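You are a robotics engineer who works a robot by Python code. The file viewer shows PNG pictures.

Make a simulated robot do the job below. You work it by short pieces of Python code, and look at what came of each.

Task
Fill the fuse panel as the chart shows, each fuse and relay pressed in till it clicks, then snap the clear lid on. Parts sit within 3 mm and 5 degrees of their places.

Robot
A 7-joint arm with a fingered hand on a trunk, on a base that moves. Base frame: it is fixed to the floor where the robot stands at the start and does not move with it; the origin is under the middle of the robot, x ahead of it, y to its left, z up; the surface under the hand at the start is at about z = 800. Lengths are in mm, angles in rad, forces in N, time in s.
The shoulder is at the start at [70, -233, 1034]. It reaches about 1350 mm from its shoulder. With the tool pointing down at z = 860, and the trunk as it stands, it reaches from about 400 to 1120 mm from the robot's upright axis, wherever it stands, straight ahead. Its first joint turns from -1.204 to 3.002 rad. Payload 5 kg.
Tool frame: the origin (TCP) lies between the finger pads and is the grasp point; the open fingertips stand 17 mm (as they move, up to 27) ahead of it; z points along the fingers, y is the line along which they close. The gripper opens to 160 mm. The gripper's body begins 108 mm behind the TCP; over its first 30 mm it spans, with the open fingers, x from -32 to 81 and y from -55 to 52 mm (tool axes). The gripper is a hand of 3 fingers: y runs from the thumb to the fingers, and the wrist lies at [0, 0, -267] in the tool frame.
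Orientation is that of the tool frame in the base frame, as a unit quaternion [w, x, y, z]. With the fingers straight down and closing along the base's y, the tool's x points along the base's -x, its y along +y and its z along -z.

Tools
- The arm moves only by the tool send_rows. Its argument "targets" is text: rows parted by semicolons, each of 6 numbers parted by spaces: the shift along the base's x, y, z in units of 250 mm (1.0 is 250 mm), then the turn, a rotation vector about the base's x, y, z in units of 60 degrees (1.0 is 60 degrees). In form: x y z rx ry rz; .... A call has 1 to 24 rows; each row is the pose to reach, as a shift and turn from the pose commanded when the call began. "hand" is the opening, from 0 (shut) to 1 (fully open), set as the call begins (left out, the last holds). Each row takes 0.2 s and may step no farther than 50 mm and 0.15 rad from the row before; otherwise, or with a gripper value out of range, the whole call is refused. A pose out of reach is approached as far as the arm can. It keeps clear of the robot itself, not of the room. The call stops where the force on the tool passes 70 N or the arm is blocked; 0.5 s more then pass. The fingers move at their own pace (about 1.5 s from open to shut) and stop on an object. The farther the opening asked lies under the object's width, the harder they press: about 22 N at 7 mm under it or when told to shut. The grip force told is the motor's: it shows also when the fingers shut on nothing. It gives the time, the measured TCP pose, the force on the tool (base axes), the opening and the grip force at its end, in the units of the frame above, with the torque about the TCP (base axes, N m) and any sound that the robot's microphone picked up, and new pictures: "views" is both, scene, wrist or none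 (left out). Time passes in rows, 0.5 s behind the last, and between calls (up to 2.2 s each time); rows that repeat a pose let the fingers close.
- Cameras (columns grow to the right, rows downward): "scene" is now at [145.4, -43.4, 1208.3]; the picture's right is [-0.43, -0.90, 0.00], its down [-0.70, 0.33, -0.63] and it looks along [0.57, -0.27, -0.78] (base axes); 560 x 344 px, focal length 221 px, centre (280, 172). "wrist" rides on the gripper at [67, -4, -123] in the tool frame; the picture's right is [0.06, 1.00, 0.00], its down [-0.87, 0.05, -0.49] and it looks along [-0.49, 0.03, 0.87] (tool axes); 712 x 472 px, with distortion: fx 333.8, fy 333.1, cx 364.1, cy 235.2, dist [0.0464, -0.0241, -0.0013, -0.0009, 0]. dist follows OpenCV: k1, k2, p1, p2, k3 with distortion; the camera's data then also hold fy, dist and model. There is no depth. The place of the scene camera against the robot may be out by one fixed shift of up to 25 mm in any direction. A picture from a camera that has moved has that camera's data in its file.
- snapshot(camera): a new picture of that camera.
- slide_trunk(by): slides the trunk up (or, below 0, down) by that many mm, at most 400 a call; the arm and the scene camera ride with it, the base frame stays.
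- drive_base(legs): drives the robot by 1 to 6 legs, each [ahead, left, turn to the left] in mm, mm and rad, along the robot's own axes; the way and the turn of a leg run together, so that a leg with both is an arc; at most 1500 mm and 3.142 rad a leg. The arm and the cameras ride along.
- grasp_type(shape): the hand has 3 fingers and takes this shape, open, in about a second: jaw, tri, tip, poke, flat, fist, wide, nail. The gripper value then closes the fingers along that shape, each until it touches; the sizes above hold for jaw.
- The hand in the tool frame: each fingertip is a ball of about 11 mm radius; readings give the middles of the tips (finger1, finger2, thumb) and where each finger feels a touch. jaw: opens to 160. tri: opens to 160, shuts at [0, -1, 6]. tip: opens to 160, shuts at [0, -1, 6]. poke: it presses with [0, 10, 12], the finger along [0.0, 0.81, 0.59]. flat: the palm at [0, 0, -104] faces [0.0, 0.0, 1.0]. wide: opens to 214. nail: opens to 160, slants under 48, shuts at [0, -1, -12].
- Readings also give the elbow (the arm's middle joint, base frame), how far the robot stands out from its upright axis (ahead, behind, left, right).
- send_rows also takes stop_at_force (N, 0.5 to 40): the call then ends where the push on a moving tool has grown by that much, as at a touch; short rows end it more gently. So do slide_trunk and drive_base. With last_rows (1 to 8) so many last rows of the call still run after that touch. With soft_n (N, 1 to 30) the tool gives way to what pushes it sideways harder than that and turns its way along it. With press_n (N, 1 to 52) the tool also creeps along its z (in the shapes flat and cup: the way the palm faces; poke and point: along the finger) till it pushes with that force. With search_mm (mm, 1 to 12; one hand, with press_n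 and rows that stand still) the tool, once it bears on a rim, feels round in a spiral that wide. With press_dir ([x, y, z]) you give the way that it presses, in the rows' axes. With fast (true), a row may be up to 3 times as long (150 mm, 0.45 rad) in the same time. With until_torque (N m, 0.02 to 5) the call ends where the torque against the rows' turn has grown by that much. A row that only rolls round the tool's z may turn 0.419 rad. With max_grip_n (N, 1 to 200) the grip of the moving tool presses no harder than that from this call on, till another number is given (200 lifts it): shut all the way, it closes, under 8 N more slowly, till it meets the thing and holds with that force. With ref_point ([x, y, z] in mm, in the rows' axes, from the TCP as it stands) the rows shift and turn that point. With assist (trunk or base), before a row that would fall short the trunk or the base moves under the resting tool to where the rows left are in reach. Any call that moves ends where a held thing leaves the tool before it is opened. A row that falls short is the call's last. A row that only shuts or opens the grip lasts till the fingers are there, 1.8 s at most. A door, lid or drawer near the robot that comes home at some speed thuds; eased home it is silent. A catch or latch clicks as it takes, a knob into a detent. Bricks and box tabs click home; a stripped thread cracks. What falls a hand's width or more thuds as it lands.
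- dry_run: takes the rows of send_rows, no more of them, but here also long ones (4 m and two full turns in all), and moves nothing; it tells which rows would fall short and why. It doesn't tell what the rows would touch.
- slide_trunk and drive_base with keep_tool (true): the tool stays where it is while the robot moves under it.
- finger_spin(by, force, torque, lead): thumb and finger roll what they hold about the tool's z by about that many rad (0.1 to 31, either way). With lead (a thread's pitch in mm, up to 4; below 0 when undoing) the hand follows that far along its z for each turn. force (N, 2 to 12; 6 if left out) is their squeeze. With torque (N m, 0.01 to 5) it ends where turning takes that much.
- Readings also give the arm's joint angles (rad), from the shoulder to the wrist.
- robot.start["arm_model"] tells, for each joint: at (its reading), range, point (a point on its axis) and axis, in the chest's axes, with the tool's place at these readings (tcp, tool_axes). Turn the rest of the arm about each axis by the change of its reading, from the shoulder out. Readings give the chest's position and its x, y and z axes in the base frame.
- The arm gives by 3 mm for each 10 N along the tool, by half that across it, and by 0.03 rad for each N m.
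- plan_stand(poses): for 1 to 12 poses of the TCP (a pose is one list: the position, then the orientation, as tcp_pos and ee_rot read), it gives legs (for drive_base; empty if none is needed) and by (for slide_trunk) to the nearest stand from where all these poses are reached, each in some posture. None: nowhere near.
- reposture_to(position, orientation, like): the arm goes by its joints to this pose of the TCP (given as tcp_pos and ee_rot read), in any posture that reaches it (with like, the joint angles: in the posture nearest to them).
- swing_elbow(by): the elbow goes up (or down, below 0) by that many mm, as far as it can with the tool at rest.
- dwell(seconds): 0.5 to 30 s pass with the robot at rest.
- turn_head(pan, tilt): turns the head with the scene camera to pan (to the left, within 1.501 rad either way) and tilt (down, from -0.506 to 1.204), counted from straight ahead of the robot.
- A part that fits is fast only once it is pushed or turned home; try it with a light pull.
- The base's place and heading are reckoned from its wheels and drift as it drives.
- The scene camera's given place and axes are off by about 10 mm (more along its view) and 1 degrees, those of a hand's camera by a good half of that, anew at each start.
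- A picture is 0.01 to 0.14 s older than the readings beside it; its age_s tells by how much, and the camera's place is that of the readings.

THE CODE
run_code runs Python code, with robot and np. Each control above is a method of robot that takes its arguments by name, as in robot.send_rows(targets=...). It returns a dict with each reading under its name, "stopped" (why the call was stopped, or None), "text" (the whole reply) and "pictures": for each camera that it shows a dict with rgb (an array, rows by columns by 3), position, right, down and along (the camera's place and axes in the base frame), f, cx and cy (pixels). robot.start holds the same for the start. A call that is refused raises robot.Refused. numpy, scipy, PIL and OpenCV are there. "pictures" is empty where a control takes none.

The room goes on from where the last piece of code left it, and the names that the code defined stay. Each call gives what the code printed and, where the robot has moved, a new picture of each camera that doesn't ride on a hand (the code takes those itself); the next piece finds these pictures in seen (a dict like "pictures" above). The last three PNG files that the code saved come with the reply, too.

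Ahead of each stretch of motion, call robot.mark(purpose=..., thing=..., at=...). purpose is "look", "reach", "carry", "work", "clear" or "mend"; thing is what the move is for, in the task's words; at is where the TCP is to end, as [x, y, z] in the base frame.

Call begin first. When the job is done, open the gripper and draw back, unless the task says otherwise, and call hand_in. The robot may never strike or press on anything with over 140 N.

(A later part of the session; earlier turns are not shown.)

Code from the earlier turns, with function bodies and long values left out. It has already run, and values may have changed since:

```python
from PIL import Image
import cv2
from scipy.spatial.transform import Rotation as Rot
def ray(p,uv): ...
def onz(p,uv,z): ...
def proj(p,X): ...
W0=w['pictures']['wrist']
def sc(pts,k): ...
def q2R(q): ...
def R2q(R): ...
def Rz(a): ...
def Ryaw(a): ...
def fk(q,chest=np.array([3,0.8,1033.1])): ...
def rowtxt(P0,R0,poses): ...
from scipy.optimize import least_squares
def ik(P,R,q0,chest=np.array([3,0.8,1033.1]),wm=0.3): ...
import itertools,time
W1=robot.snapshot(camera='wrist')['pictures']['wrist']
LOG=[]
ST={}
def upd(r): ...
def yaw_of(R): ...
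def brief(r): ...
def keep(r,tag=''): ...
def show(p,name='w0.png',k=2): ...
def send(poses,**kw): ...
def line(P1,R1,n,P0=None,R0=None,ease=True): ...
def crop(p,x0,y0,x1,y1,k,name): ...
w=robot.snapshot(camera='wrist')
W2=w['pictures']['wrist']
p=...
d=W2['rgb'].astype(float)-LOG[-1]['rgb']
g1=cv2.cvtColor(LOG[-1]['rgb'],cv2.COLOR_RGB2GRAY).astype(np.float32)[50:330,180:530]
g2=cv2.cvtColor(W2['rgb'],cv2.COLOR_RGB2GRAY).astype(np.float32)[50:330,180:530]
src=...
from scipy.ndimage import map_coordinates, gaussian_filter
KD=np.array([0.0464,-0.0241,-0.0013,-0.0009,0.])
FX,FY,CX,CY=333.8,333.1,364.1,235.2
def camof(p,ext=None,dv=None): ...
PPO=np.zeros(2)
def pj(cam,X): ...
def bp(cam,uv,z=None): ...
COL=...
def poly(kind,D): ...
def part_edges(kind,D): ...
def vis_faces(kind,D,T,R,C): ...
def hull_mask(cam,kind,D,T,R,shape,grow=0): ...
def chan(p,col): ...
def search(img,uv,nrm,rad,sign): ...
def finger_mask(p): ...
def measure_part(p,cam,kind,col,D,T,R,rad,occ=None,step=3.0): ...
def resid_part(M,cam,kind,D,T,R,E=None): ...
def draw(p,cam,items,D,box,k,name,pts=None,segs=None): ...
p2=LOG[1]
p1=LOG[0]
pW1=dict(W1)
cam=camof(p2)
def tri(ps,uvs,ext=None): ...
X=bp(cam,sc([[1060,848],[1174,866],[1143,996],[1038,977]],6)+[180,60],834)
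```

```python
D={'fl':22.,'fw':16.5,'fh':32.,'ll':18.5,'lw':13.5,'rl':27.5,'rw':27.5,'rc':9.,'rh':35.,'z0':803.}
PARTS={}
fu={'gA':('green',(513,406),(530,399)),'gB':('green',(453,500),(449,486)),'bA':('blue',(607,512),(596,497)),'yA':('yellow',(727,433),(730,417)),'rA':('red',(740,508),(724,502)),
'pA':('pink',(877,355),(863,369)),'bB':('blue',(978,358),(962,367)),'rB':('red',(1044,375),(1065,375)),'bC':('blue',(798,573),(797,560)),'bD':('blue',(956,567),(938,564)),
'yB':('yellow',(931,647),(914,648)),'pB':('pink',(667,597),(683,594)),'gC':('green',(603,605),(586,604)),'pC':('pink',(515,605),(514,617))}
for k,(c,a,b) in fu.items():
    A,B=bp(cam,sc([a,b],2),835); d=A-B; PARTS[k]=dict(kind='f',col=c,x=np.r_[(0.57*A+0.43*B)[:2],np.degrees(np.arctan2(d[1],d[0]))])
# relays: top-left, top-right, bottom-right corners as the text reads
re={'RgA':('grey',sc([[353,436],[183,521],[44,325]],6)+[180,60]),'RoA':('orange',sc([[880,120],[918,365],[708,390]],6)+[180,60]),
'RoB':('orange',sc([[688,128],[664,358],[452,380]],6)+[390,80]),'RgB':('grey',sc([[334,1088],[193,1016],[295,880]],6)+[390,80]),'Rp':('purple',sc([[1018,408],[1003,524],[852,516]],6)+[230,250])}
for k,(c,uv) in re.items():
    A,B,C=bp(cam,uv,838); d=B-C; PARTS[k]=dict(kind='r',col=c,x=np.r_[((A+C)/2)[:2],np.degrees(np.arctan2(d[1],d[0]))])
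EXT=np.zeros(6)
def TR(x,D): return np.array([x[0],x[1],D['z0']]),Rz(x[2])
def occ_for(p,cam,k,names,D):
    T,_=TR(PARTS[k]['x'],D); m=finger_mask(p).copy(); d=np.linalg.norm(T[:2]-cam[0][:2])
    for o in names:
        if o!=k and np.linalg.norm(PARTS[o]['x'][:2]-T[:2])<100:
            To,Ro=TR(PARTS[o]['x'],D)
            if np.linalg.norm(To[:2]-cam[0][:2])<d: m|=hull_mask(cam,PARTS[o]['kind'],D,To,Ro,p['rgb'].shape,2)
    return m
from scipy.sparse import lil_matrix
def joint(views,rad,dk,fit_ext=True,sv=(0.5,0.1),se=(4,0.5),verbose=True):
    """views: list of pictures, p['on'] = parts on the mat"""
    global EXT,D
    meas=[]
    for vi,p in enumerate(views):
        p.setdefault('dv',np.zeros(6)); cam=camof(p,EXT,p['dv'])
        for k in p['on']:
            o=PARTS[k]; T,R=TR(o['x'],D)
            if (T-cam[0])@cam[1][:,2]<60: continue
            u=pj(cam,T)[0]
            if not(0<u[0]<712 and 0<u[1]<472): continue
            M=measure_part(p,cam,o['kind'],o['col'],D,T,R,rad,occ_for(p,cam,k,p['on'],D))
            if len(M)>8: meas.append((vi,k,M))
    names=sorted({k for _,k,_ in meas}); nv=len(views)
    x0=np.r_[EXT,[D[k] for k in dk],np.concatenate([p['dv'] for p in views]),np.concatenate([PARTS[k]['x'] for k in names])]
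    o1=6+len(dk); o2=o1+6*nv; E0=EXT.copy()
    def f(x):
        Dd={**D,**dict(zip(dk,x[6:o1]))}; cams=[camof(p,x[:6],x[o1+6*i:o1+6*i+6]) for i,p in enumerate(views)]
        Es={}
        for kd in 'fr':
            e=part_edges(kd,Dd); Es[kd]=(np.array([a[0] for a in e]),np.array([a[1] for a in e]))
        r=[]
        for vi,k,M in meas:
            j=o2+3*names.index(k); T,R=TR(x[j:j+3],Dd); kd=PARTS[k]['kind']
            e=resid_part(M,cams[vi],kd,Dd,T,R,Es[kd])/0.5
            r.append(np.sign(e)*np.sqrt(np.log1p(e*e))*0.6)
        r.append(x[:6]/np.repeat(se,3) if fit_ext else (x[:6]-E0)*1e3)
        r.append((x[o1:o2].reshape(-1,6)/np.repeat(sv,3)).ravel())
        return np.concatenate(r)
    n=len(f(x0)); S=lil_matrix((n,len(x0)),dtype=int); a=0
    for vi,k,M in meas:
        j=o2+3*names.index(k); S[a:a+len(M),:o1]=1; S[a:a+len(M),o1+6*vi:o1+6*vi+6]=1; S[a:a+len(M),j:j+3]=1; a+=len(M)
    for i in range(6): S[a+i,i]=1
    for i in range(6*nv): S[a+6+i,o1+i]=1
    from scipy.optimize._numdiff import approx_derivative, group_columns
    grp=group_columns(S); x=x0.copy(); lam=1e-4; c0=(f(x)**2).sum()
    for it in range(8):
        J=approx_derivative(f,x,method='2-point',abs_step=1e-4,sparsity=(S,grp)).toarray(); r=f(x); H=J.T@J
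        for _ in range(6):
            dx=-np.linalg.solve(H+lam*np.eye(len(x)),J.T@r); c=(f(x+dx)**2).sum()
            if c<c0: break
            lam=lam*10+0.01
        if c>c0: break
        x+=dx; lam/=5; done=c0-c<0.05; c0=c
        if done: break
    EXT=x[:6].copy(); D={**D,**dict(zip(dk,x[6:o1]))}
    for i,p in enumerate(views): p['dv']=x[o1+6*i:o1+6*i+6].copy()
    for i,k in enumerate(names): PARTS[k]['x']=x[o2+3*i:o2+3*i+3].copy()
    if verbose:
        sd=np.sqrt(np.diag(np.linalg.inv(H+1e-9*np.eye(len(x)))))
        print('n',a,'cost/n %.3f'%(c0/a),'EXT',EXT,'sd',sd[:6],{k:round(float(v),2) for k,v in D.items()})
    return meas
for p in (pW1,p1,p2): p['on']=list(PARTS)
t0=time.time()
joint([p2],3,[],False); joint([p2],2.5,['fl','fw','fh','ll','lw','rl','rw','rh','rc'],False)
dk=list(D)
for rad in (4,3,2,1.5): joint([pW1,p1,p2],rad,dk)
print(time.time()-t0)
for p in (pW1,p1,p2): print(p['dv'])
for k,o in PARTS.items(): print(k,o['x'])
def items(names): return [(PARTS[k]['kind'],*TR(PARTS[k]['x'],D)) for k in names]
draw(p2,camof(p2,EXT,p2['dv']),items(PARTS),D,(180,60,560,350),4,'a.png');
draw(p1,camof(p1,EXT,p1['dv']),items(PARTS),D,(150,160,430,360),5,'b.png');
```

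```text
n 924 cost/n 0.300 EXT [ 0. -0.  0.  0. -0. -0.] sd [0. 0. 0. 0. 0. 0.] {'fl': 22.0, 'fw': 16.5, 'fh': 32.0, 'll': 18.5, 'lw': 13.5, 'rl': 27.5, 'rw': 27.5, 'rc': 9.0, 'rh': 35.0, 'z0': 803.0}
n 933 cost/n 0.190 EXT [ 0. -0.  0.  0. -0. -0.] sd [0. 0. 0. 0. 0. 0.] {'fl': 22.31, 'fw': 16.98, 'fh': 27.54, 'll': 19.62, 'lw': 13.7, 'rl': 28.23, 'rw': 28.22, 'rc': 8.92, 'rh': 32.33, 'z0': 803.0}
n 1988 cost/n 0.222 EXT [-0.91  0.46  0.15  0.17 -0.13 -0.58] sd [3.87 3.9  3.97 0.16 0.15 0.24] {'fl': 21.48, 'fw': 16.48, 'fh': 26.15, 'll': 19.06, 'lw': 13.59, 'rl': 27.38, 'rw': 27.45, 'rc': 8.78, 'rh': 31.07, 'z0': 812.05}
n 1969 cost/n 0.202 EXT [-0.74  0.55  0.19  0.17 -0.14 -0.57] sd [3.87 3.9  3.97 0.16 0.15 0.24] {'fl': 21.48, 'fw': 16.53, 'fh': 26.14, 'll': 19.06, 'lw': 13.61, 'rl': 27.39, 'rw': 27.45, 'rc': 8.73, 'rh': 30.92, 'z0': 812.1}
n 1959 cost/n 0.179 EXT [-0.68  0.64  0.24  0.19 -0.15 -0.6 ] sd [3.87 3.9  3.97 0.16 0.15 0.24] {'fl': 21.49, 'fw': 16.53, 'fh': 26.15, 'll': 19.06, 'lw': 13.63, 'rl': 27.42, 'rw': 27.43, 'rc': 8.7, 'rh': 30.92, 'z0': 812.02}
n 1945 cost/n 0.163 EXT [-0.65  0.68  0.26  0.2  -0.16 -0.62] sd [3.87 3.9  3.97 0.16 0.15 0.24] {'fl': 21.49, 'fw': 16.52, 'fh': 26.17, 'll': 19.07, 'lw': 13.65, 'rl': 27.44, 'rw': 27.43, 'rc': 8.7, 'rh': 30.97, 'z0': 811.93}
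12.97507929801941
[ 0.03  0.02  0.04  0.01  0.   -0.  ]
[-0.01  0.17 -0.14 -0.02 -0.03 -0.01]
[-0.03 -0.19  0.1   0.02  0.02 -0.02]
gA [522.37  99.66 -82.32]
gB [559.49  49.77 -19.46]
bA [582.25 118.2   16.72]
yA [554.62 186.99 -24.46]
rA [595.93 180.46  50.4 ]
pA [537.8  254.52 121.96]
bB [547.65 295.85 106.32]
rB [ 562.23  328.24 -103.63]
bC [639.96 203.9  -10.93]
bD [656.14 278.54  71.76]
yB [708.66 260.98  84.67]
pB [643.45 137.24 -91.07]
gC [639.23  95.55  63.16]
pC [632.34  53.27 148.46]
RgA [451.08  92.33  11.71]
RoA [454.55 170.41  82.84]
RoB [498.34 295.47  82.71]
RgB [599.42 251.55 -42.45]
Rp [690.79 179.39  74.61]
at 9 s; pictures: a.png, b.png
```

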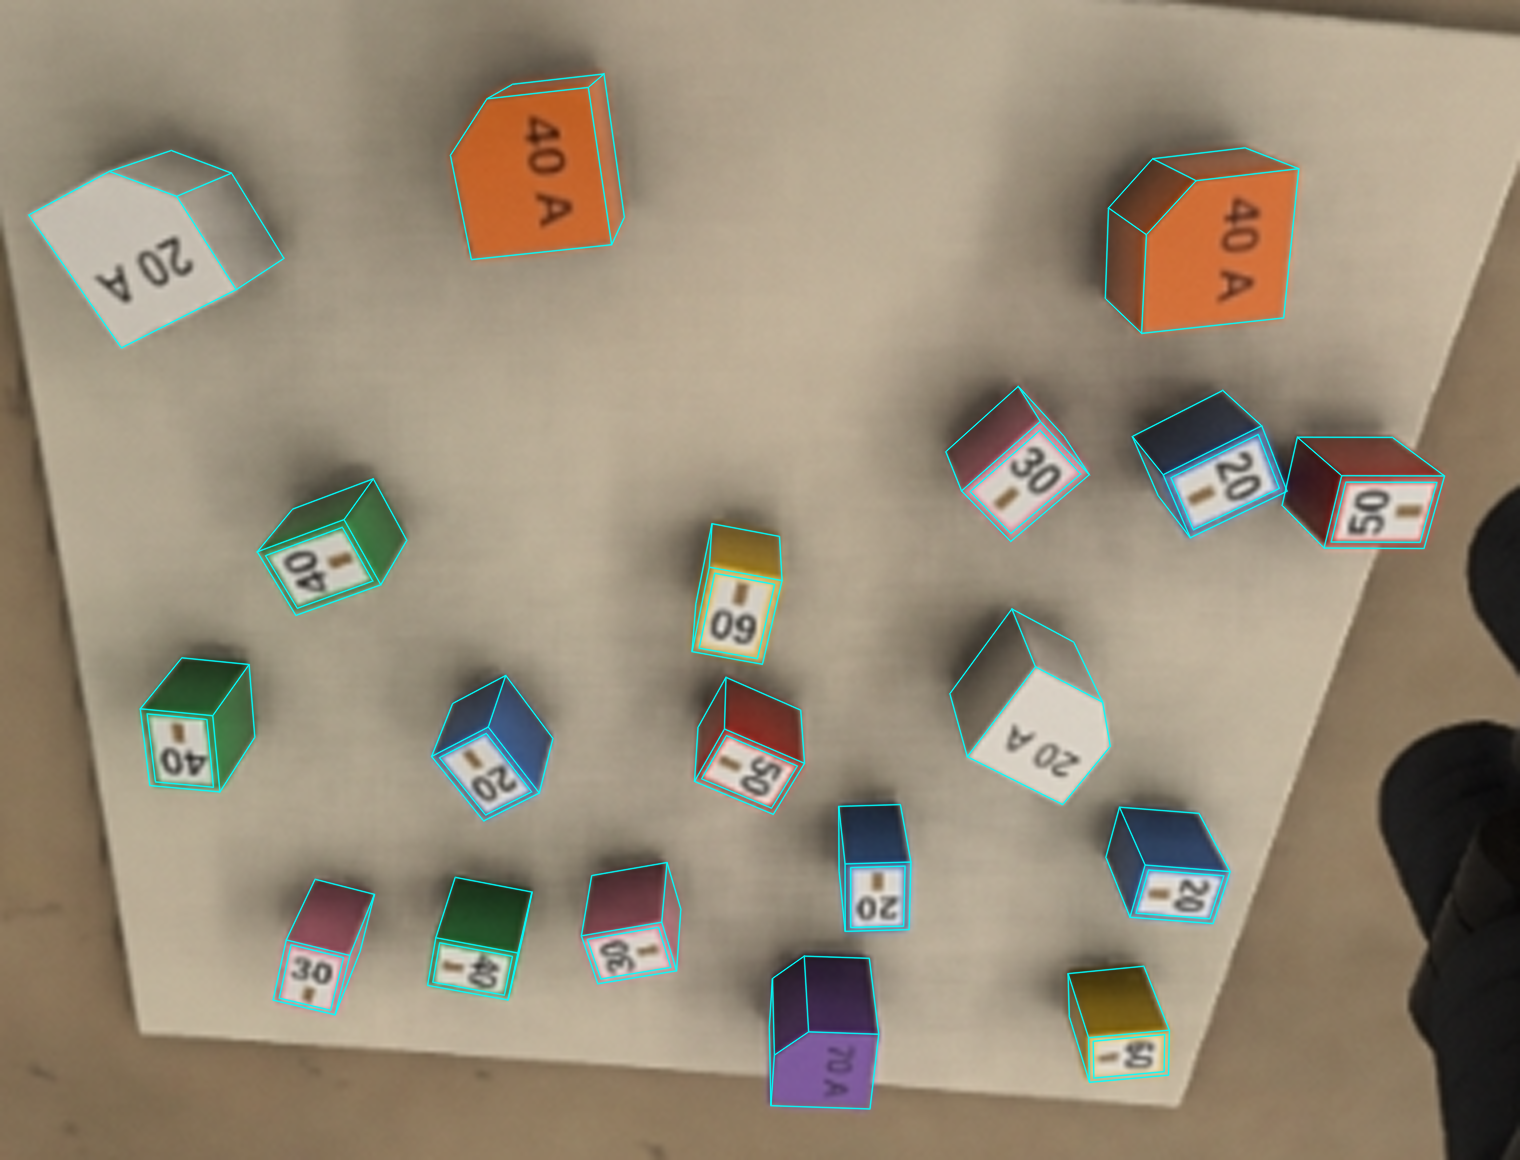

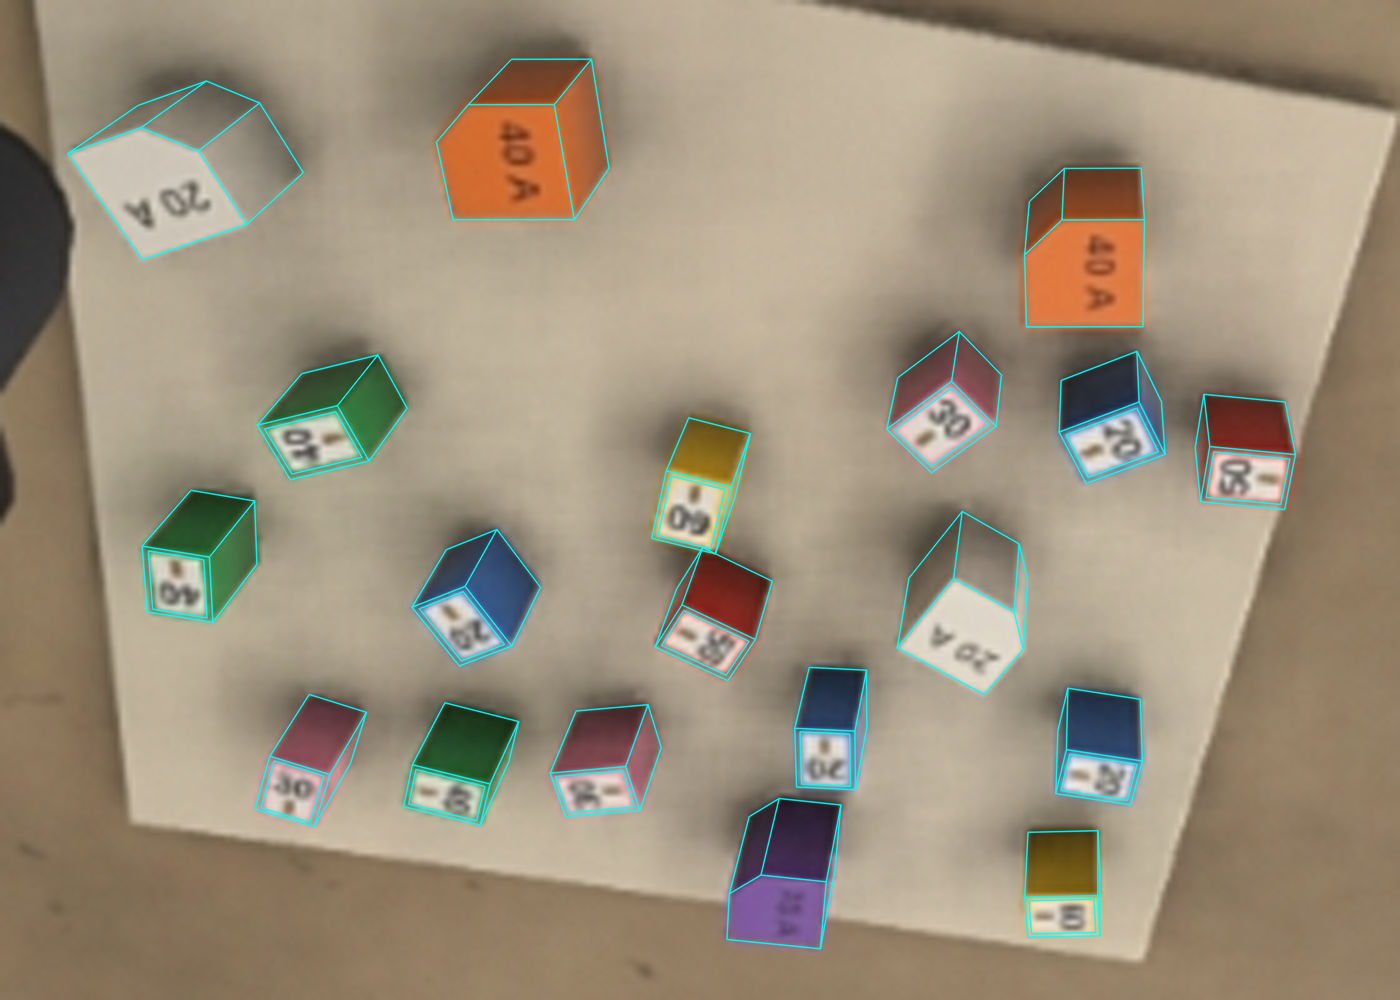

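```python
CAM_T=np.array([66.7,-4.1,-123.2]); 
def cam_in_tool(p):
    C,R=camof(p); return p['Rq'].T@(C-p['P']),p['Rq'].T@R
RC_T=Rot.from_matrix([cam_in_tool(p)[1] for p in LOG]).mean().as_matrix()
def toolcam(ext):
    return CAM_T+RC_T@ext[:3], RC_T@Rot.from_rotvec(np.radians(ext[3:])).as_matrix()
def sphere_outline(cam,c,r,n=72):
    d=np.array(c)-cam[0]; L=np.linalg.norm(d); d/=L; a=np.cross(d,cam[1][:,1]); a/=np.linalg.norm(a); b=np.cross(d,a)
    t=np.linspace(0,2*np.pi,n,endpoint=False); rr=r*np.sqrt(1-r*r/L/L)
    return cam[0]+d*(L-r*r/L)+rr*(np.cos(t)[:,None]*a+np.sin(t)[:,None]*b)
tc=toolcam(EXT)
pts=np.concatenate([pj(tc,sphere_outline(tc,c,11)) for c in p2['tips']])
pp=dict(p2); pp['rgb']=(255*(p2['rgb']/255.)**0.6).astype(np.uint8)
a=draw(pp,tc,[],D,(60,150,200,290),6,None,pts); b=draw(pp,tc,[],D,(500,160,640,300),6,None,pts)
Image.fromarray(np.hstack([a,b])).save('a.png')
cam=camof(p1,EXT,p1['dv'])
print('mat corners',[tri([pW1,p1,p2],sc(uv,2),EXT) for uv in [[[657,457],[859,365],[1140,141]],[[592,690],[757,703],[949,673]]]])
pp=dict(p1); pp['rgb']=(255*(p1['rgb']/255.)**0.6).astype(np.uint8);crop(pp,0,120,130,280,7,'b.png')
pp=dict(p2); pp['rgb']=(255*(p2['rgb']/255.)**0.6).astype(np.uint8);crop(pp,0,40,180,290,5,'c.png')
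```

```text
mat corners [(array([482.52, 374.37, 806.5 ]), [array([0.1, 0.3]), array([ 0.2, -0.1]), array([-0.5, -0.5])]), (array([765.65, 279.12, 805.54]), [array([0.1, 0.2]), array([-0.3,  0.3]), array([-0. , -0.8])])]
at 9 s; pictures: a.png, b.png, c.png
```

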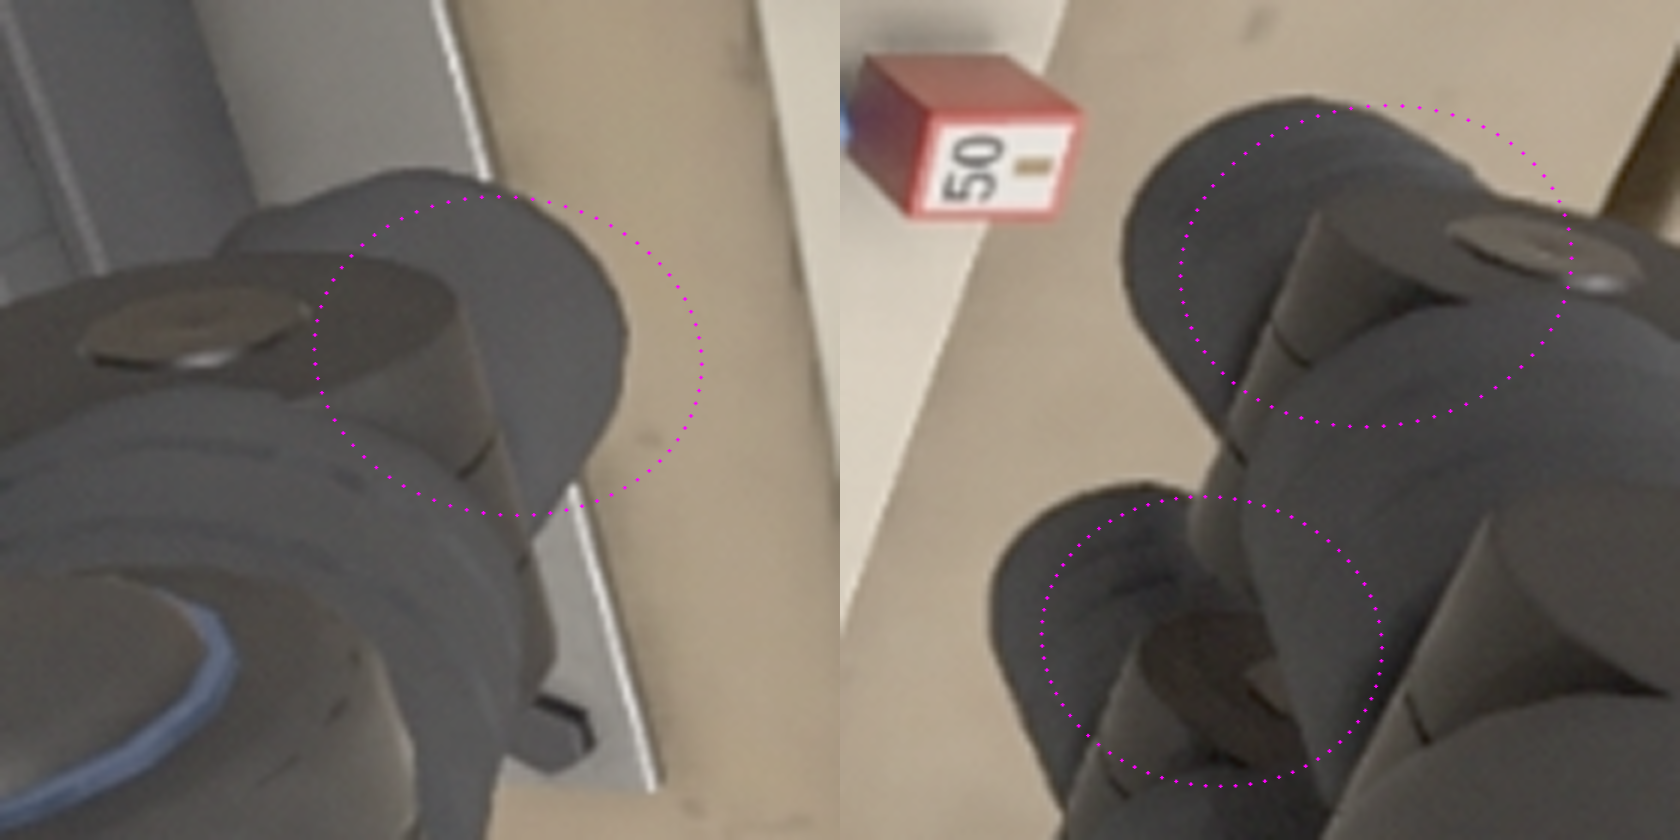

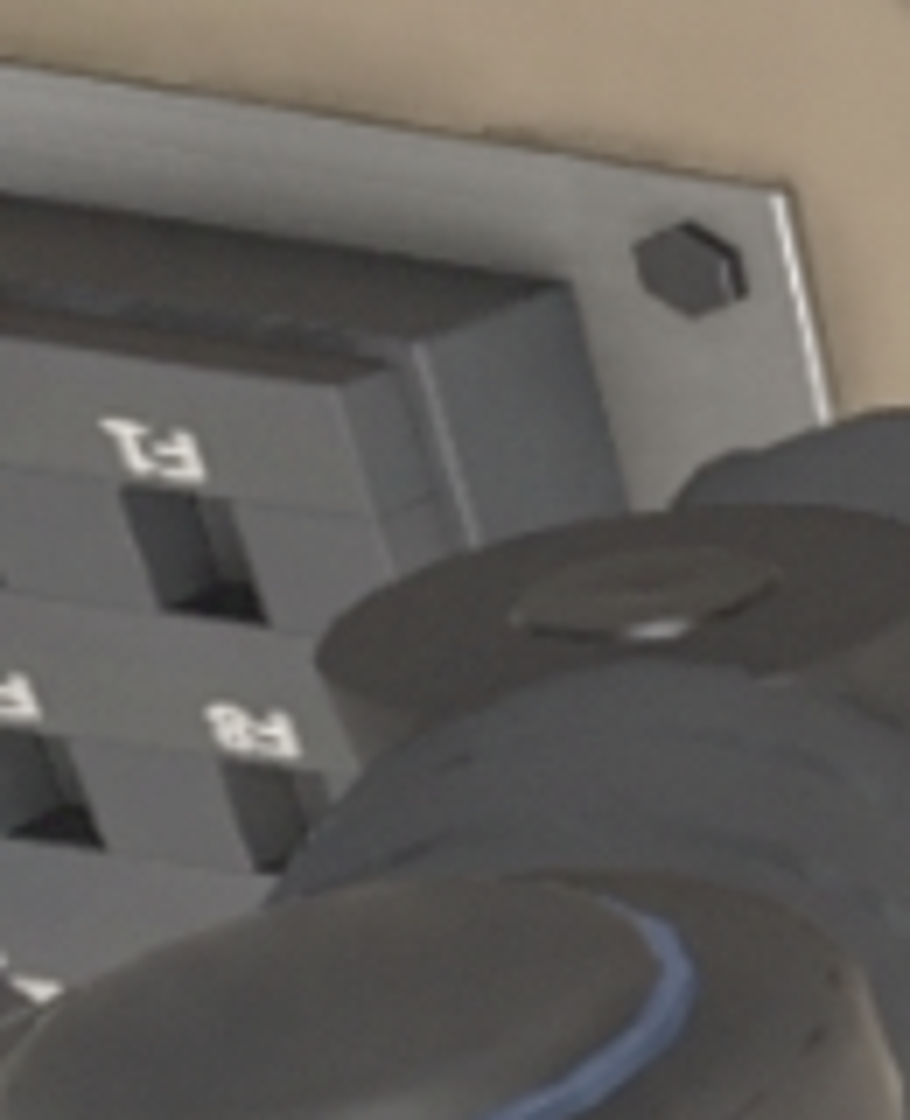

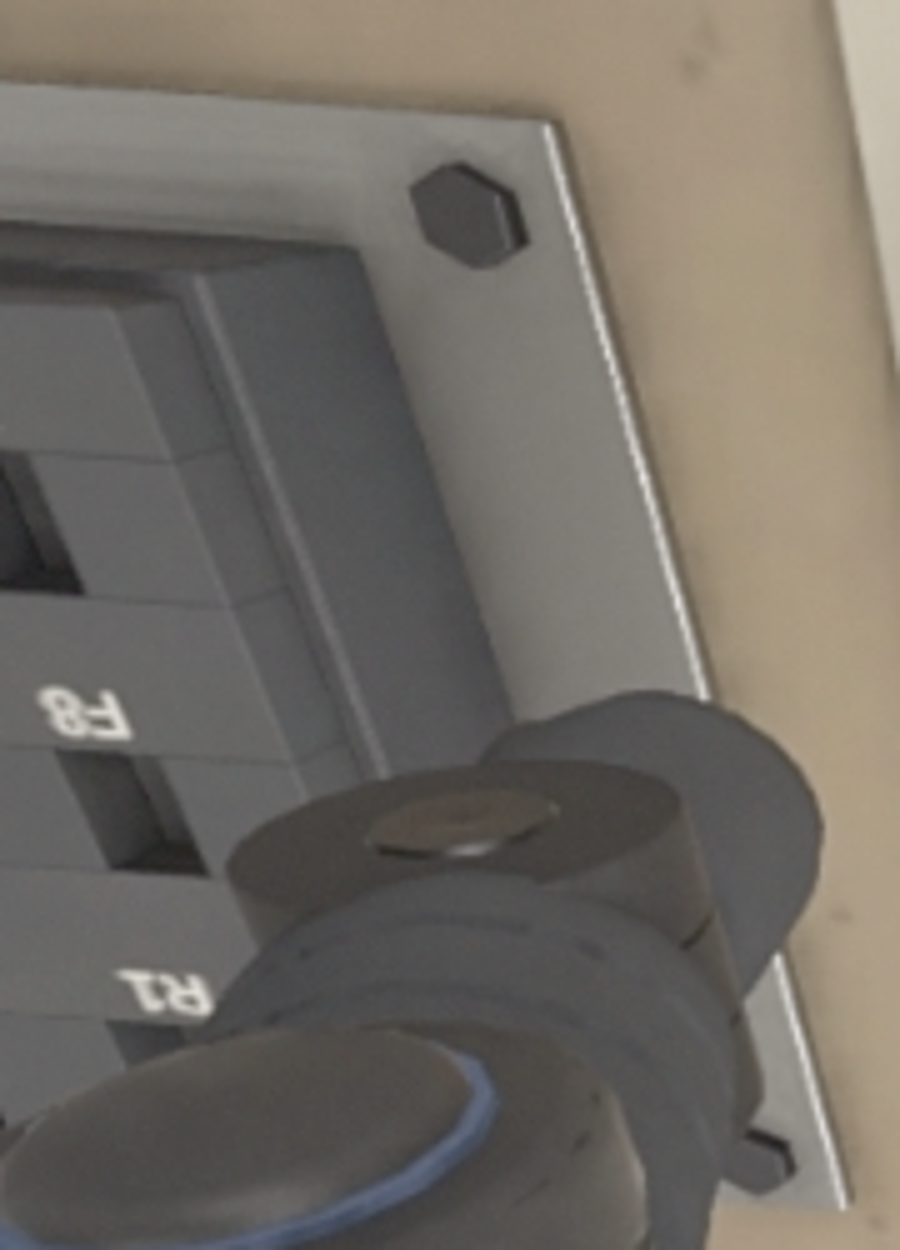

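```python
def ball_meas(p,ext,tips,ranges,rad,r=11):
    tc=toolcam(ext); out=[]
    for c,rg in zip(tips,ranges):
        if rg is None: continue
        X=sphere_outline(tc,c,r,90); uv=pj(tc,X); cc=pj(tc,c)[0]
        tg=np.roll(uv,-1,0)-np.roll(uv,1,0); n=np.c_[tg[:,1],-tg[:,0]]; n/=np.linalg.norm(n,axis=1)[:,None]; n*=np.sign(((uv-cc)*n).sum(1))[:,None]
        an=(np.degrees(np.arctan2(n[:,1],n[:,0]))-rg[0])%360; ok=an<(rg[1]-rg[0])
        off,st=search(chan(p,'lum'),uv[ok],n[ok],rad,+1); q=(uv[ok]+n[ok]*off[:,None])[st>10]
        out.append((np.array(c),q))
    return out
def ball_res(bm,ext,r=11):
    tc=toolcam(ext); R=[]
    for c,q in bm:
        d=bp(tc,q); d/=np.linalg.norm(d,axis=1)[:,None]; R.append(np.linalg.norm(np.cross(d,c-tc[0]),axis=1)-r)
    return np.concatenate(R)
e=EXT.copy(); e[0]=4; e[1]=1.5
rg=[(160,285),(165,280),(-100,20)]
for rad in (5,3,2):
    bm=sum([ball_meas(p,e,p['tips'],rg,rad) for p in (p1,p2)],[])
    s=least_squares(lambda x: ball_res(bm,np.r_[x,EXT[3:]]),e[:3],loss='soft_l1',f_scale=0.2); e[:3]=s.x
    print(e,s.fun.std(),len(s.fun),toolcam(e)[0])
s=least_squares(lambda x: ball_res(bm,np.r_[x[:3],EXT[3:]],x[3]),np.r_[e[:3],11],loss='soft_l1',f_scale=0.2); print(s.x,s.fun.std())
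s=least_squares(lambda x: ball_res(bm,np.r_[x[:3],EXT[3:5],x[4]],x[3]),np.r_[e[:3],11,0],loss='soft_l1',f_scale=0.2); print(s.x,s.fun.std())
tc=toolcam(e)
pts=np.concatenate([pj(tc,sphere_outline(tc,c,11)) for c in p2['tips']])
pp=dict(p2); pp['rgb']=(255*(p2['rgb']/255.)**0.6).astype(np.uint8)
a=draw(pp,tc,[],D,(60,150,200,290),6,None,pts); b=draw(pp,tc,[],D,(500,160,640,300),6,None,pts)
Image.fromarray(np.hstack([a,b])).save('a.png')
```

```text
[ 4.    1.78  1.03  0.2  -0.16 -0.62] 0.32478344579275925 186 [  64.9     0.02 -123.18]
[ 4.    1.77  1.02  0.2  -0.16 -0.62] 0.33319775398023843 186 [  64.91    0.02 -123.18]
[ 4.    1.83  1.09  0.2  -0.16 -0.62] 0.2561053587075863 178 [  64.82    0.02 -123.15]
[ 4.02  2.03  0.53 10.71] 0.25815835485075816
[ 4.17  2.18  0.54 10.66 -0.81] 0.1616248237252711
at 9 s; pictures: a.png
```

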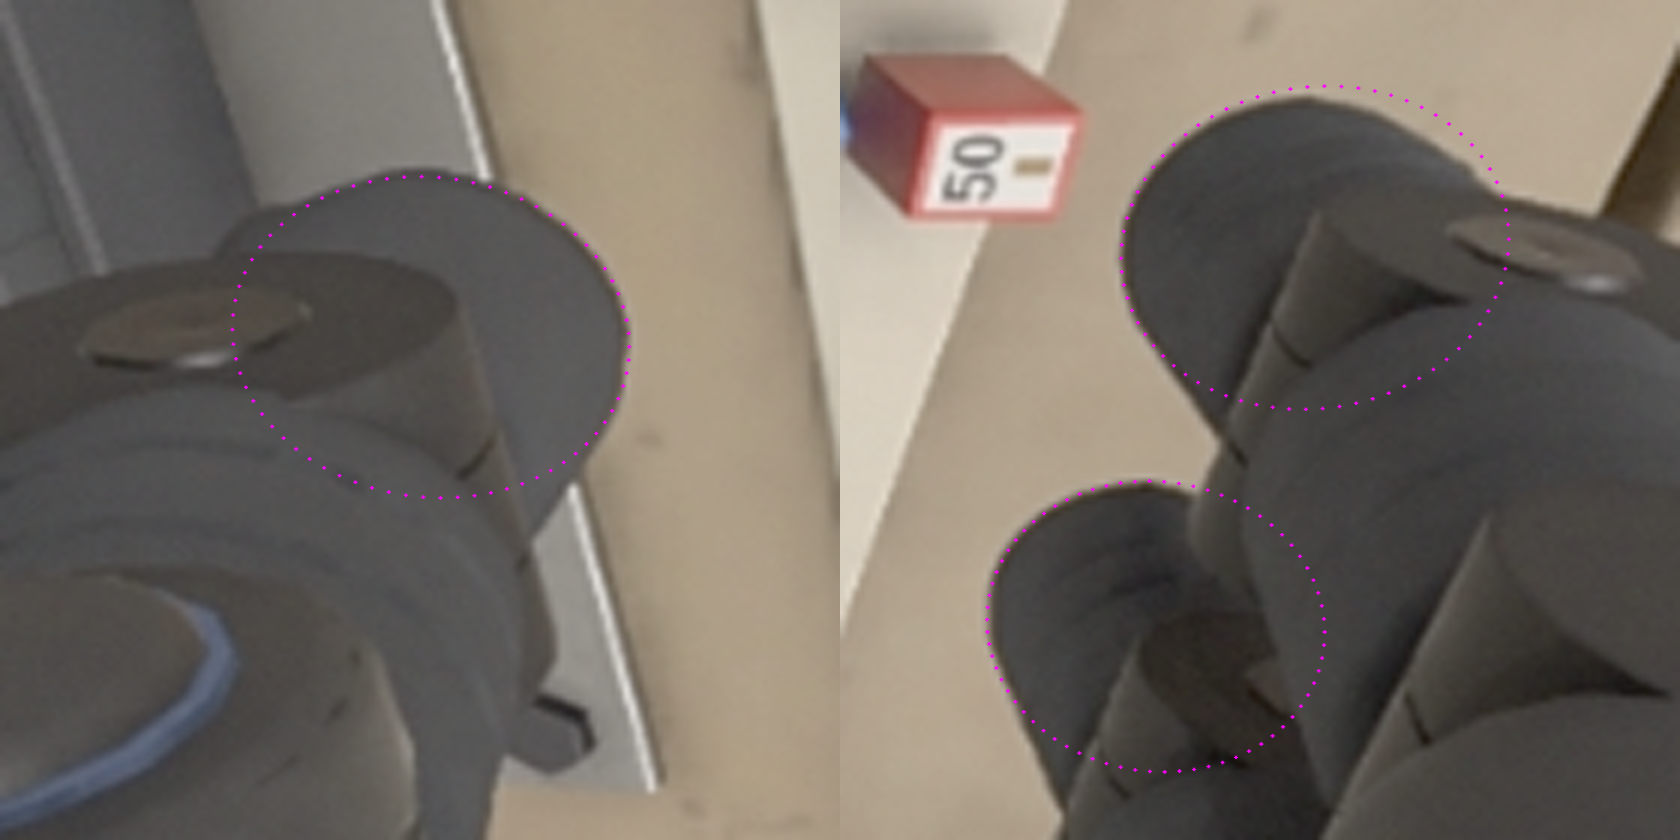

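```python
EXT[:3]=[4.05,1.95,0.8]
EXT0=np.r_[EXT[:3],0,0,0]
import inspect
def joint(views,rad,dk,fit_ext=True,sv=(0.4,0.07),se=(0.7,0.5),verbose=True):
    global EXT,D
    meas=[]
    for vi,p in enumerate(views):
        p.setdefault('dv',np.zeros(6)); cam=camof(p,EXT,p['dv'])
        for k in p['on']:
            o=PARTS[k]; T,R=TR(o['x'],D)
            if (T-cam[0])@cam[1][:,2]<60: continue
            u=pj(cam,T)[0]
            if not(0<u[0]<712 and 0<u[1]<472): continue
            M=measure_part(p,cam,o['kind'],o['col'],D,T,R,rad,occ_for(p,cam,k,p['on'],D))
            if len(M)>8: meas.append((vi,k,M))
    names=sorted({k for _,k,_ in meas}); nv=len(views)
    x0=np.r_[EXT,[D[k] for k in dk],np.concatenate([p['dv'] for p in views]),np.concatenate([PARTS[k]['x'] for k in names])]
    o1=6+len(dk); o2=o1+6*nv; E0=EXT.copy()
    def f(x):
        Dd={**D,**dict(zip(dk,x[6:o1]))}; cams=[camof(p,x[:6],x[o1+6*i:o1+6*i+6]) for i,p in enumerate(views)]
        Es={}
        for kd in 'fr':
            e=part_edges(kd,Dd); Es[kd]=(np.array([a[0] for a in e]),np.array([a[1] for a in e]))
        r=[]
        for vi,k,M in meas:
            j=o2+3*names.index(k); T,R=TR(x[j:j+3],Dd); kd=PARTS[k]['kind']
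            e=resid_part(M,cams[vi],kd,Dd,T,R,Es[kd])/0.5
            r.append(np.sign(e)*np.sqrt(np.log1p(e*e))*0.6)
        r.append((x[:6]-EXT0)/np.repeat(se,3) if fit_ext else (x[:6]-E0)*1e3)
        r.append((x[o1:o2].reshape(-1,6)/np.repeat(sv,3)).ravel())
        return np.concatenate(r)
    n=len(f(x0)); S=lil_matrix((n,len(x0)),dtype=int); a=0
    for vi,k,M in meas:
        j=o2+3*names.index(k); S[a:a+len(M),:o1]=1; S[a:a+len(M),o1+6*vi:o1+6*vi+6]=1; S[a:a+len(M),j:j+3]=1; a+=len(M)
    for i in range(6): S[a+i,i]=1
    for i in range(6*nv): S[a+6+i,o1+i]=1
    from scipy.optimize._numdiff import approx_derivative, group_columns
    grp=group_columns(S); x=x0.copy(); lam=1e-4; c0=(f(x)**2).sum()
    for it in range(10):
        J=approx_derivative(f,x,method='2-point',abs_step=1e-4,sparsity=(S,grp)).toarray(); r=f(x); H=J.T@J
        for _ in range(6):
            dx=-np.linalg.solve(H+lam*np.eye(len(x)),J.T@r); c=(f(x+dx)**2).sum()
            if c<c0: break
            lam=lam*10+0.01
        if c>c0: break
        x+=dx; lam/=5; done=c0-c<0.05; c0=c
        if done: break
    EXT=x[:6].copy(); D={**D,**dict(zip(dk,x[6:o1]))}
    for i,p in enumerate(views): p['dv']=x[o1+6*i:o1+6*i+6].copy()
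    for i,k in enumerate(names): PARTS[k]['x']=x[o2+3*i:o2+3*i+3].copy()
    if verbose:
        sd=np.sqrt(np.diag(np.linalg.inv(H+1e-9*np.eye(len(x)))))
        print('n',a,'cost/n %.3f'%(c0/a),'EXT',EXT,'sd',sd[:6],{k:round(float(v),2) for k,v in D.items()})
    return meas
sh=camof(p2,EXT)[0]-camof(p2,np.r_[-0.65,0.68,0.26,EXT[3:]])[0]; print(sh)
for o in PARTS.values(): o['x'][:2]+=sh[:2]
D['z0']+=sh[2]
for rad in (2.5,1.5): joint([pW1,p1,p2],rad,dk)
for k,o in PARTS.items(): print(k,o['x'])
B=lambda u: sc(u,7)+[0,120]; Cc=lambda u: sc(u,5)+[0,40]
for nm,a,b in [('top corner',[338,386],[110,307]),('F1 near left',[231,499],[34,453]),('F1 far left',[271,624],[83,595]),('F8 near right',[220,759],[58,749]),('plate',[781,193],[549,124]),('base',[570,283],[358,247]),('ledge',[420,345],[201,277])]:
    print(nm,tri([p1,p2],[B(a),Cc(b)],EXT))
c1=camof(p1,EXT,p1['dv']);c2=camof(p2,EXT,p2['dv'])
for z in (850,855):
    print(bp(c1,B([[231,499],[120,487],[163,611],[271,624]]),z)); print(bp(c2,Cc([[158,755],[58,749],[108,869],[207,876]]),z))
```

```text
[2.45 4.24 0.16]
n 1966 cost/n 0.192 EXT [ 4.02  1.96  0.81  0.12 -0.16 -0.64] sd [0.7  0.7  0.7  0.15 0.11 0.2 ] {'fl': 21.57, 'fw': 16.59, 'fh': 26.16, 'll': 19.08, 'lw': 13.66, 'rl': 27.47, 'rw': 27.52, 'rc': 8.75, 'rh': 30.85, 'z0': 811.73}
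n 1947 cost/n 0.163 EXT [ 4.02  1.97  0.81  0.15 -0.17 -0.68] sd [0.7  0.7  0.7  0.14 0.11 0.2 ] {'fl': 21.53, 'fw': 16.58, 'fh': 26.22, 'll': 19.11, 'lw': 13.7, 'rl': 27.51, 'rw': 27.5, 'rc': 8.73, 'rh': 30.99, 'z0': 811.52}
gA [525.33 103.48 -82.25]
gB [562.61  53.43 -19.43]
bA [585.35 122.08  16.76]
yA [557.58 191.02 -24.41]
rA [599.   184.5   50.43]
pA [540.64 258.69 121.98]
bB [550.48 300.13 106.37]
rB [ 565.07  332.59 -103.83]
bC [643.14 208.03 -10.88]
bD [659.27 282.85  71.82]
yB [711.99 265.29  84.77]
pB [646.73 141.21 -90.83]
gC [642.56  99.37  63.28]
pC [635.7   56.96 148.51]
RgA [453.86  96.07  11.74]
RoA [457.29 174.35  82.87]
RoB [501.06 299.7   82.76]
RgB [602.45 255.77 -42.41]
Rp [694.19 183.48  74.65]
top corner (array([409.06, -28.25, 849.6 ]), [array([-0.8,  0.1]), array([ 1.1, -0.1])])
F1 near left (array([424.18, -55.74, 848.88]), [array([-0.2,  0. ]), array([ 0.2, -0. ])])
F1 far left (array([444.86, -63.02, 849.08]), [array([-0.8,  0.2]), array([ 1.1, -0.2])])
F8 near right (array([466.01, -84.16, 850.6 ]), [array([-0.5,  0.2]), array([ 0.7, -0.2])])
plate (array([397.25,  16.71, 803.5 ]), [array([-0.3, -0. ]), array([0.4, 0.1])])
base (array([406.69, -23.35, 806.12]), [array([-0.2,  0. ]), array([0.3, 0. ])])
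ledge (array([407.39, -24.99, 836.13]), [array([-0.4,  0. ]), array([ 0.5, -0. ])])
[[424.15 -54.96 850.  ]
 [420.1  -71.03 850.  ]
 [440.47 -77.53 850.  ]
 [444.77 -61.68 850.  ]]
[[470.61 -69.72 850.  ]
 [465.98 -85.19 850.  ]
 [486.73 -92.59 850.  ]
 [491.66 -76.93 850.  ]]
[[422.84 -49.42 855.  ]
 [418.85 -65.25 855.  ]
 [438.92 -71.65 855.  ]
 [443.16 -56.03 855.  ]]
[[469.85 -64.14 855.  ]
 [465.31 -79.32 855.  ]
 [485.67 -86.57 855.  ]
 [490.5  -71.22 855.  ]]
at 9 s; pictures: none, as the robot has not moved
```

```python
ST['CP']=np.array([492.1,204.1,989.9]); ST['CR']=Ryaw(-17.2)
def toolpose(p):
    "tool pose from the picture's camera data"
    C,R=camof(p); Rt=R@RC_T.T; return C-Rt@CAM_T,Rt
print(toolpose(p2)[0],yaw_of(toolpose(p2)[1]),toolpose(p1)[0],yaw_of(toolpose(p1)[1]))
def send(poses,quiet=False,**kw):
    r=robot.send_rows(targets=rowtxt(ST['CP'],ST['CR'],poses),**kw); upd(r)
    if r['stopped'] or 'press_n' in kw or 'soft_n' in kw: ST['CP']=ST['P'].copy(); ST['CR']=poses[-1][1] if np.linalg.norm(Rot.from_matrix(poses[-1][1]@ST['R'].T).as_rotvec())<0.02 else ST['R']
    else: ST['CP']=np.array(poses[-1][0],float); ST['CR']=poses[-1][1]
    if not quiet: brief(r)
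    return r
def line(P1,R1,n,P0=None,R0=None,ease=True):
    P0=ST['CP'] if P0 is None else np.array(P0,float); R0=ST['CR'] if R0 is None else R0
    rv=Rot.from_matrix(R1@R0.T).as_rotvec(); out=[]
    for i in range(1,n+1):
        s=i/n
        if ease: s=0.5*s+0.5*(3*s*s-2*s**3)
        out.append((P0+(np.array(P1)-P0)*s,Rot.from_rotvec(rv*s).as_matrix()@R0))
    return out
x=PARTS['RgA']['x']
robot.mark(purpose='reach',thing='grey relay for R1',at=[x[0],x[1],842])
r=send(line([x[0],x[1],885],Ryaw(x[2]),7),hand=0.30,views='wrist'); p3=keep(r,'pre RgA'); p3['on']=list(PARTS); show(p3)
print(r['fingertips'],toolpose(p3)[0],yaw_of(toolpose(p3)[1]))
```

```text
[492.78 203.97 988.94] -17.21644522572153 [ 397.88  310.61 1068.36] -11.738747765717932
t=10.6 tcp_pos=[452.0, 95.3, 884.9] force=[0.5, 0.0, 0.8] ft_torque=[-0.02, -0.02, 0.0] gripper_width=59.8 finger_force=0.5 stopped=None yaw=12.1 tilt= [-0.15  0.33] q= [2.178, 0.195, -2.089, 2.059, -0.958, 0.354, 1.501] | joints allow a turn about the tool's z of: [1.571, -4.538]
[[14.8, 37.0, 7.0], [-15.2, 36.9, 7.1], [0.1, -46.2, 5.5]] [451.3   93.53 885.3 ] 12.024286744952475
at 11 s; pictures: scene, w0.png
```

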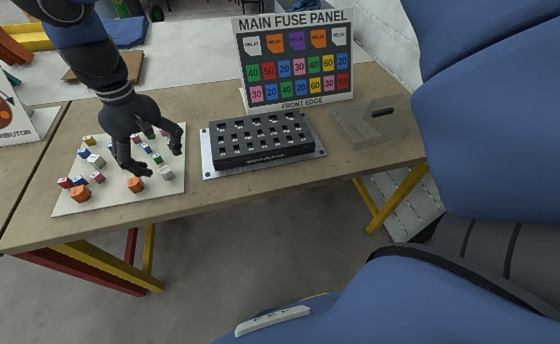

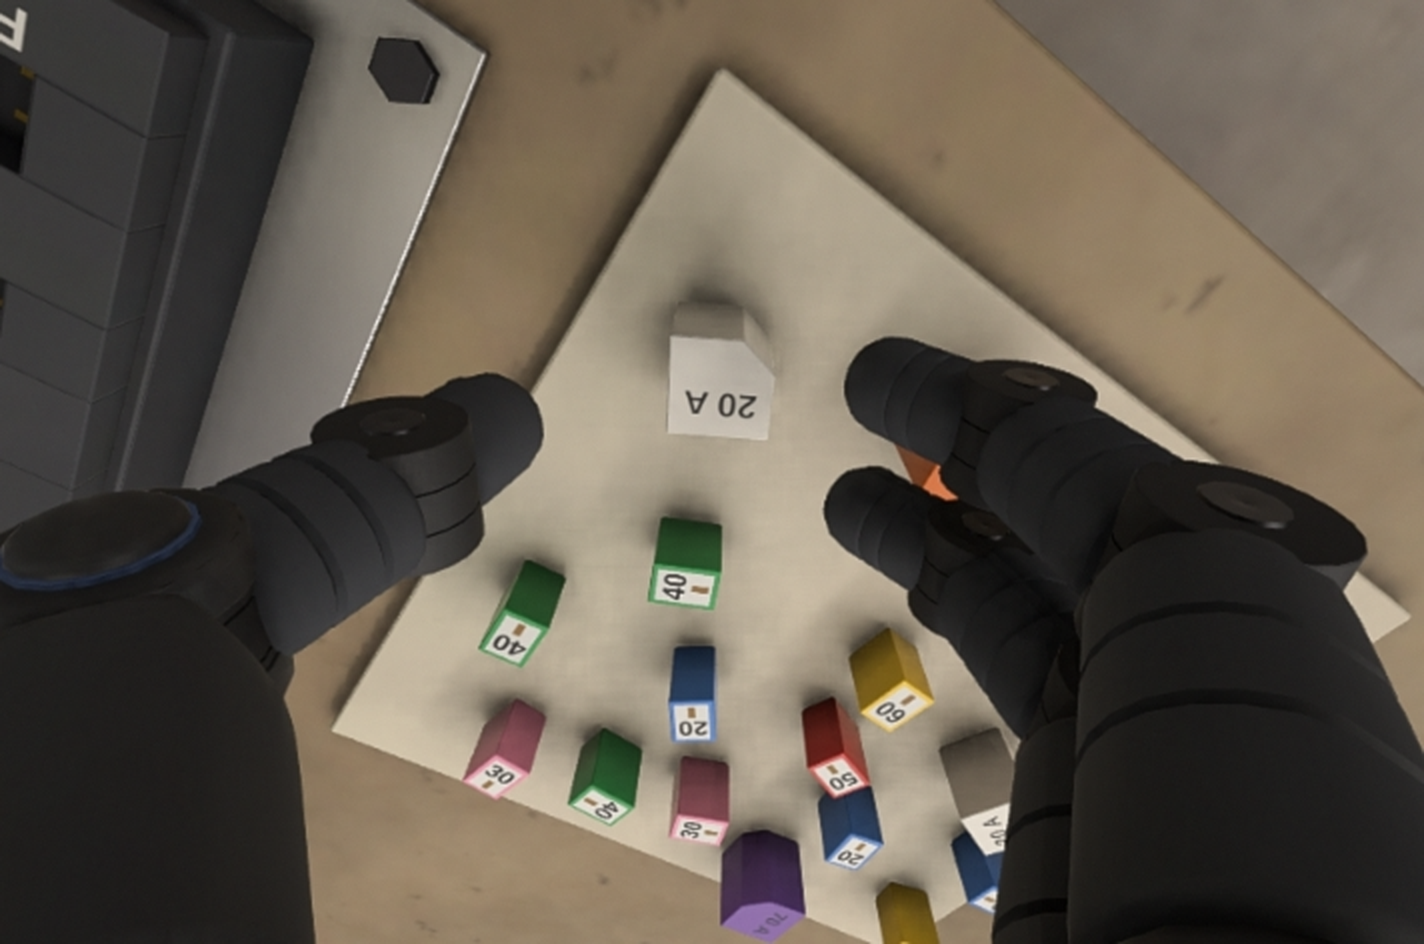

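```python
w=robot.snapshot(camera='wrist'); p4=dict(w['pictures']['wrist']); p4['on']=list(PARTS); p4['tag']='pre RgA rest'
print(toolpose(p4)[0],yaw_of(toolpose(p4)[1]),ST['CP'])
VIEWS=[pW1,p1,p2,p4]
for rad in (4,2.5,1.5): joint(VIEWS,rad,dk)
for p in VIEWS: print(p['dv'])
print(PARTS['RgA'])
tc=toolcam(EXT); print(tc[0])
def onx(uv,x):
    d=bp(tc,uv); return tc[0]+d*((x-tc[0][0])/d[:,0])[:,None]
print('thumb discs',onx(sc([[392,423],[313,432],[468,425]],2),12),onx(sc([[100,535]],2),16))
print('finger discs',onx(sc([[1031,378],[968,375],[1096,395]],2),27),onx(sc([[1245,502],[1150,485],[1366,545]],2),30))
pp=dict(p4); pp['rgb']=(255*(p4['rgb']/255.)**0.6).astype(np.uint8)
draw(pp,camof(p4,EXT,p4['dv']),items(PARTS),D,(0,0,712,472),2,'a.png')
S=robot.snapshot(camera='scene')['pictures']['scene']; crop(S,60,60,220,220,7,'b.png')
```

```text
[451.44  93.56 885.35] 11.977766906126167 [453.86  96.07 885.  ]
n 2692 cost/n 0.228 EXT [ 4.06  2.17  0.92  0.18 -0.17 -0.72] sd [0.64 0.66 0.69 0.08 0.08 0.14] {'fl': 21.33, 'fw': 16.21, 'fh': 26.97, 'll': 19.23, 'lw': 13.49, 'rl': 27.49, 'rw': 27.51, 'rc': 8.88, 'rh': 31.62, 'z0': 811.14}
n 2680 cost/n 0.204 EXT [ 4.05  2.19  0.93  0.18 -0.16 -0.71] sd [0.64 0.66 0.69 0.08 0.08 0.13] {'fl': 21.35, 'fw': 16.16, 'fh': 27.03, 'll': 19.21, 'lw': 13.46, 'rl': 27.5, 'rw': 27.5, 'rc': 8.88, 'rh': 31.64, 'z0': 811.12}
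n 2660 cost/n 0.177 EXT [ 4.04  2.18  0.92  0.18 -0.16 -0.7 ] sd [0.64 0.66 0.69 0.08 0.07 0.13] {'fl': 21.36, 'fw': 16.15, 'fh': 27.05, 'll': 19.21, 'lw': 13.48, 'rl': 27.51, 'rw': 27.48, 'rc': 8.86, 'rh': 31.64, 'z0': 811.13}
[-0.02  0.05  0.01 -0.01 -0.01  0.01]
[-0.1   0.24 -0.21 -0.04 -0.04  0.  ]
[-0.07 -0.09 -0.04  0.01  0.01 -0.  ]
[ 0.18 -0.13  0.28  0.04  0.05 -0.02]
{'kind': 'r', 'col': 'grey', 'x': array([453.99,  95.93,  11.89])}
[  64.6     0.07 -123.46]
thumb discs [[ 12.   -54.16 -20.36]
 [ 12.   -64.29 -25.5 ]
 [ 12.   -42.01 -19.13]] [[ 16.  -67.6 -60.8]]
finger discs [[ 27.    52.3  -17.6 ]
 [ 27.    41.61 -18.13]
 [ 27.    60.32 -23.58]] [[ 30.    57.64 -60.92]
 [ 30.    48.77 -58.43]
 [ 30.    64.88 -68.08]]
at 11 s; pictures: a.png, b.png
```

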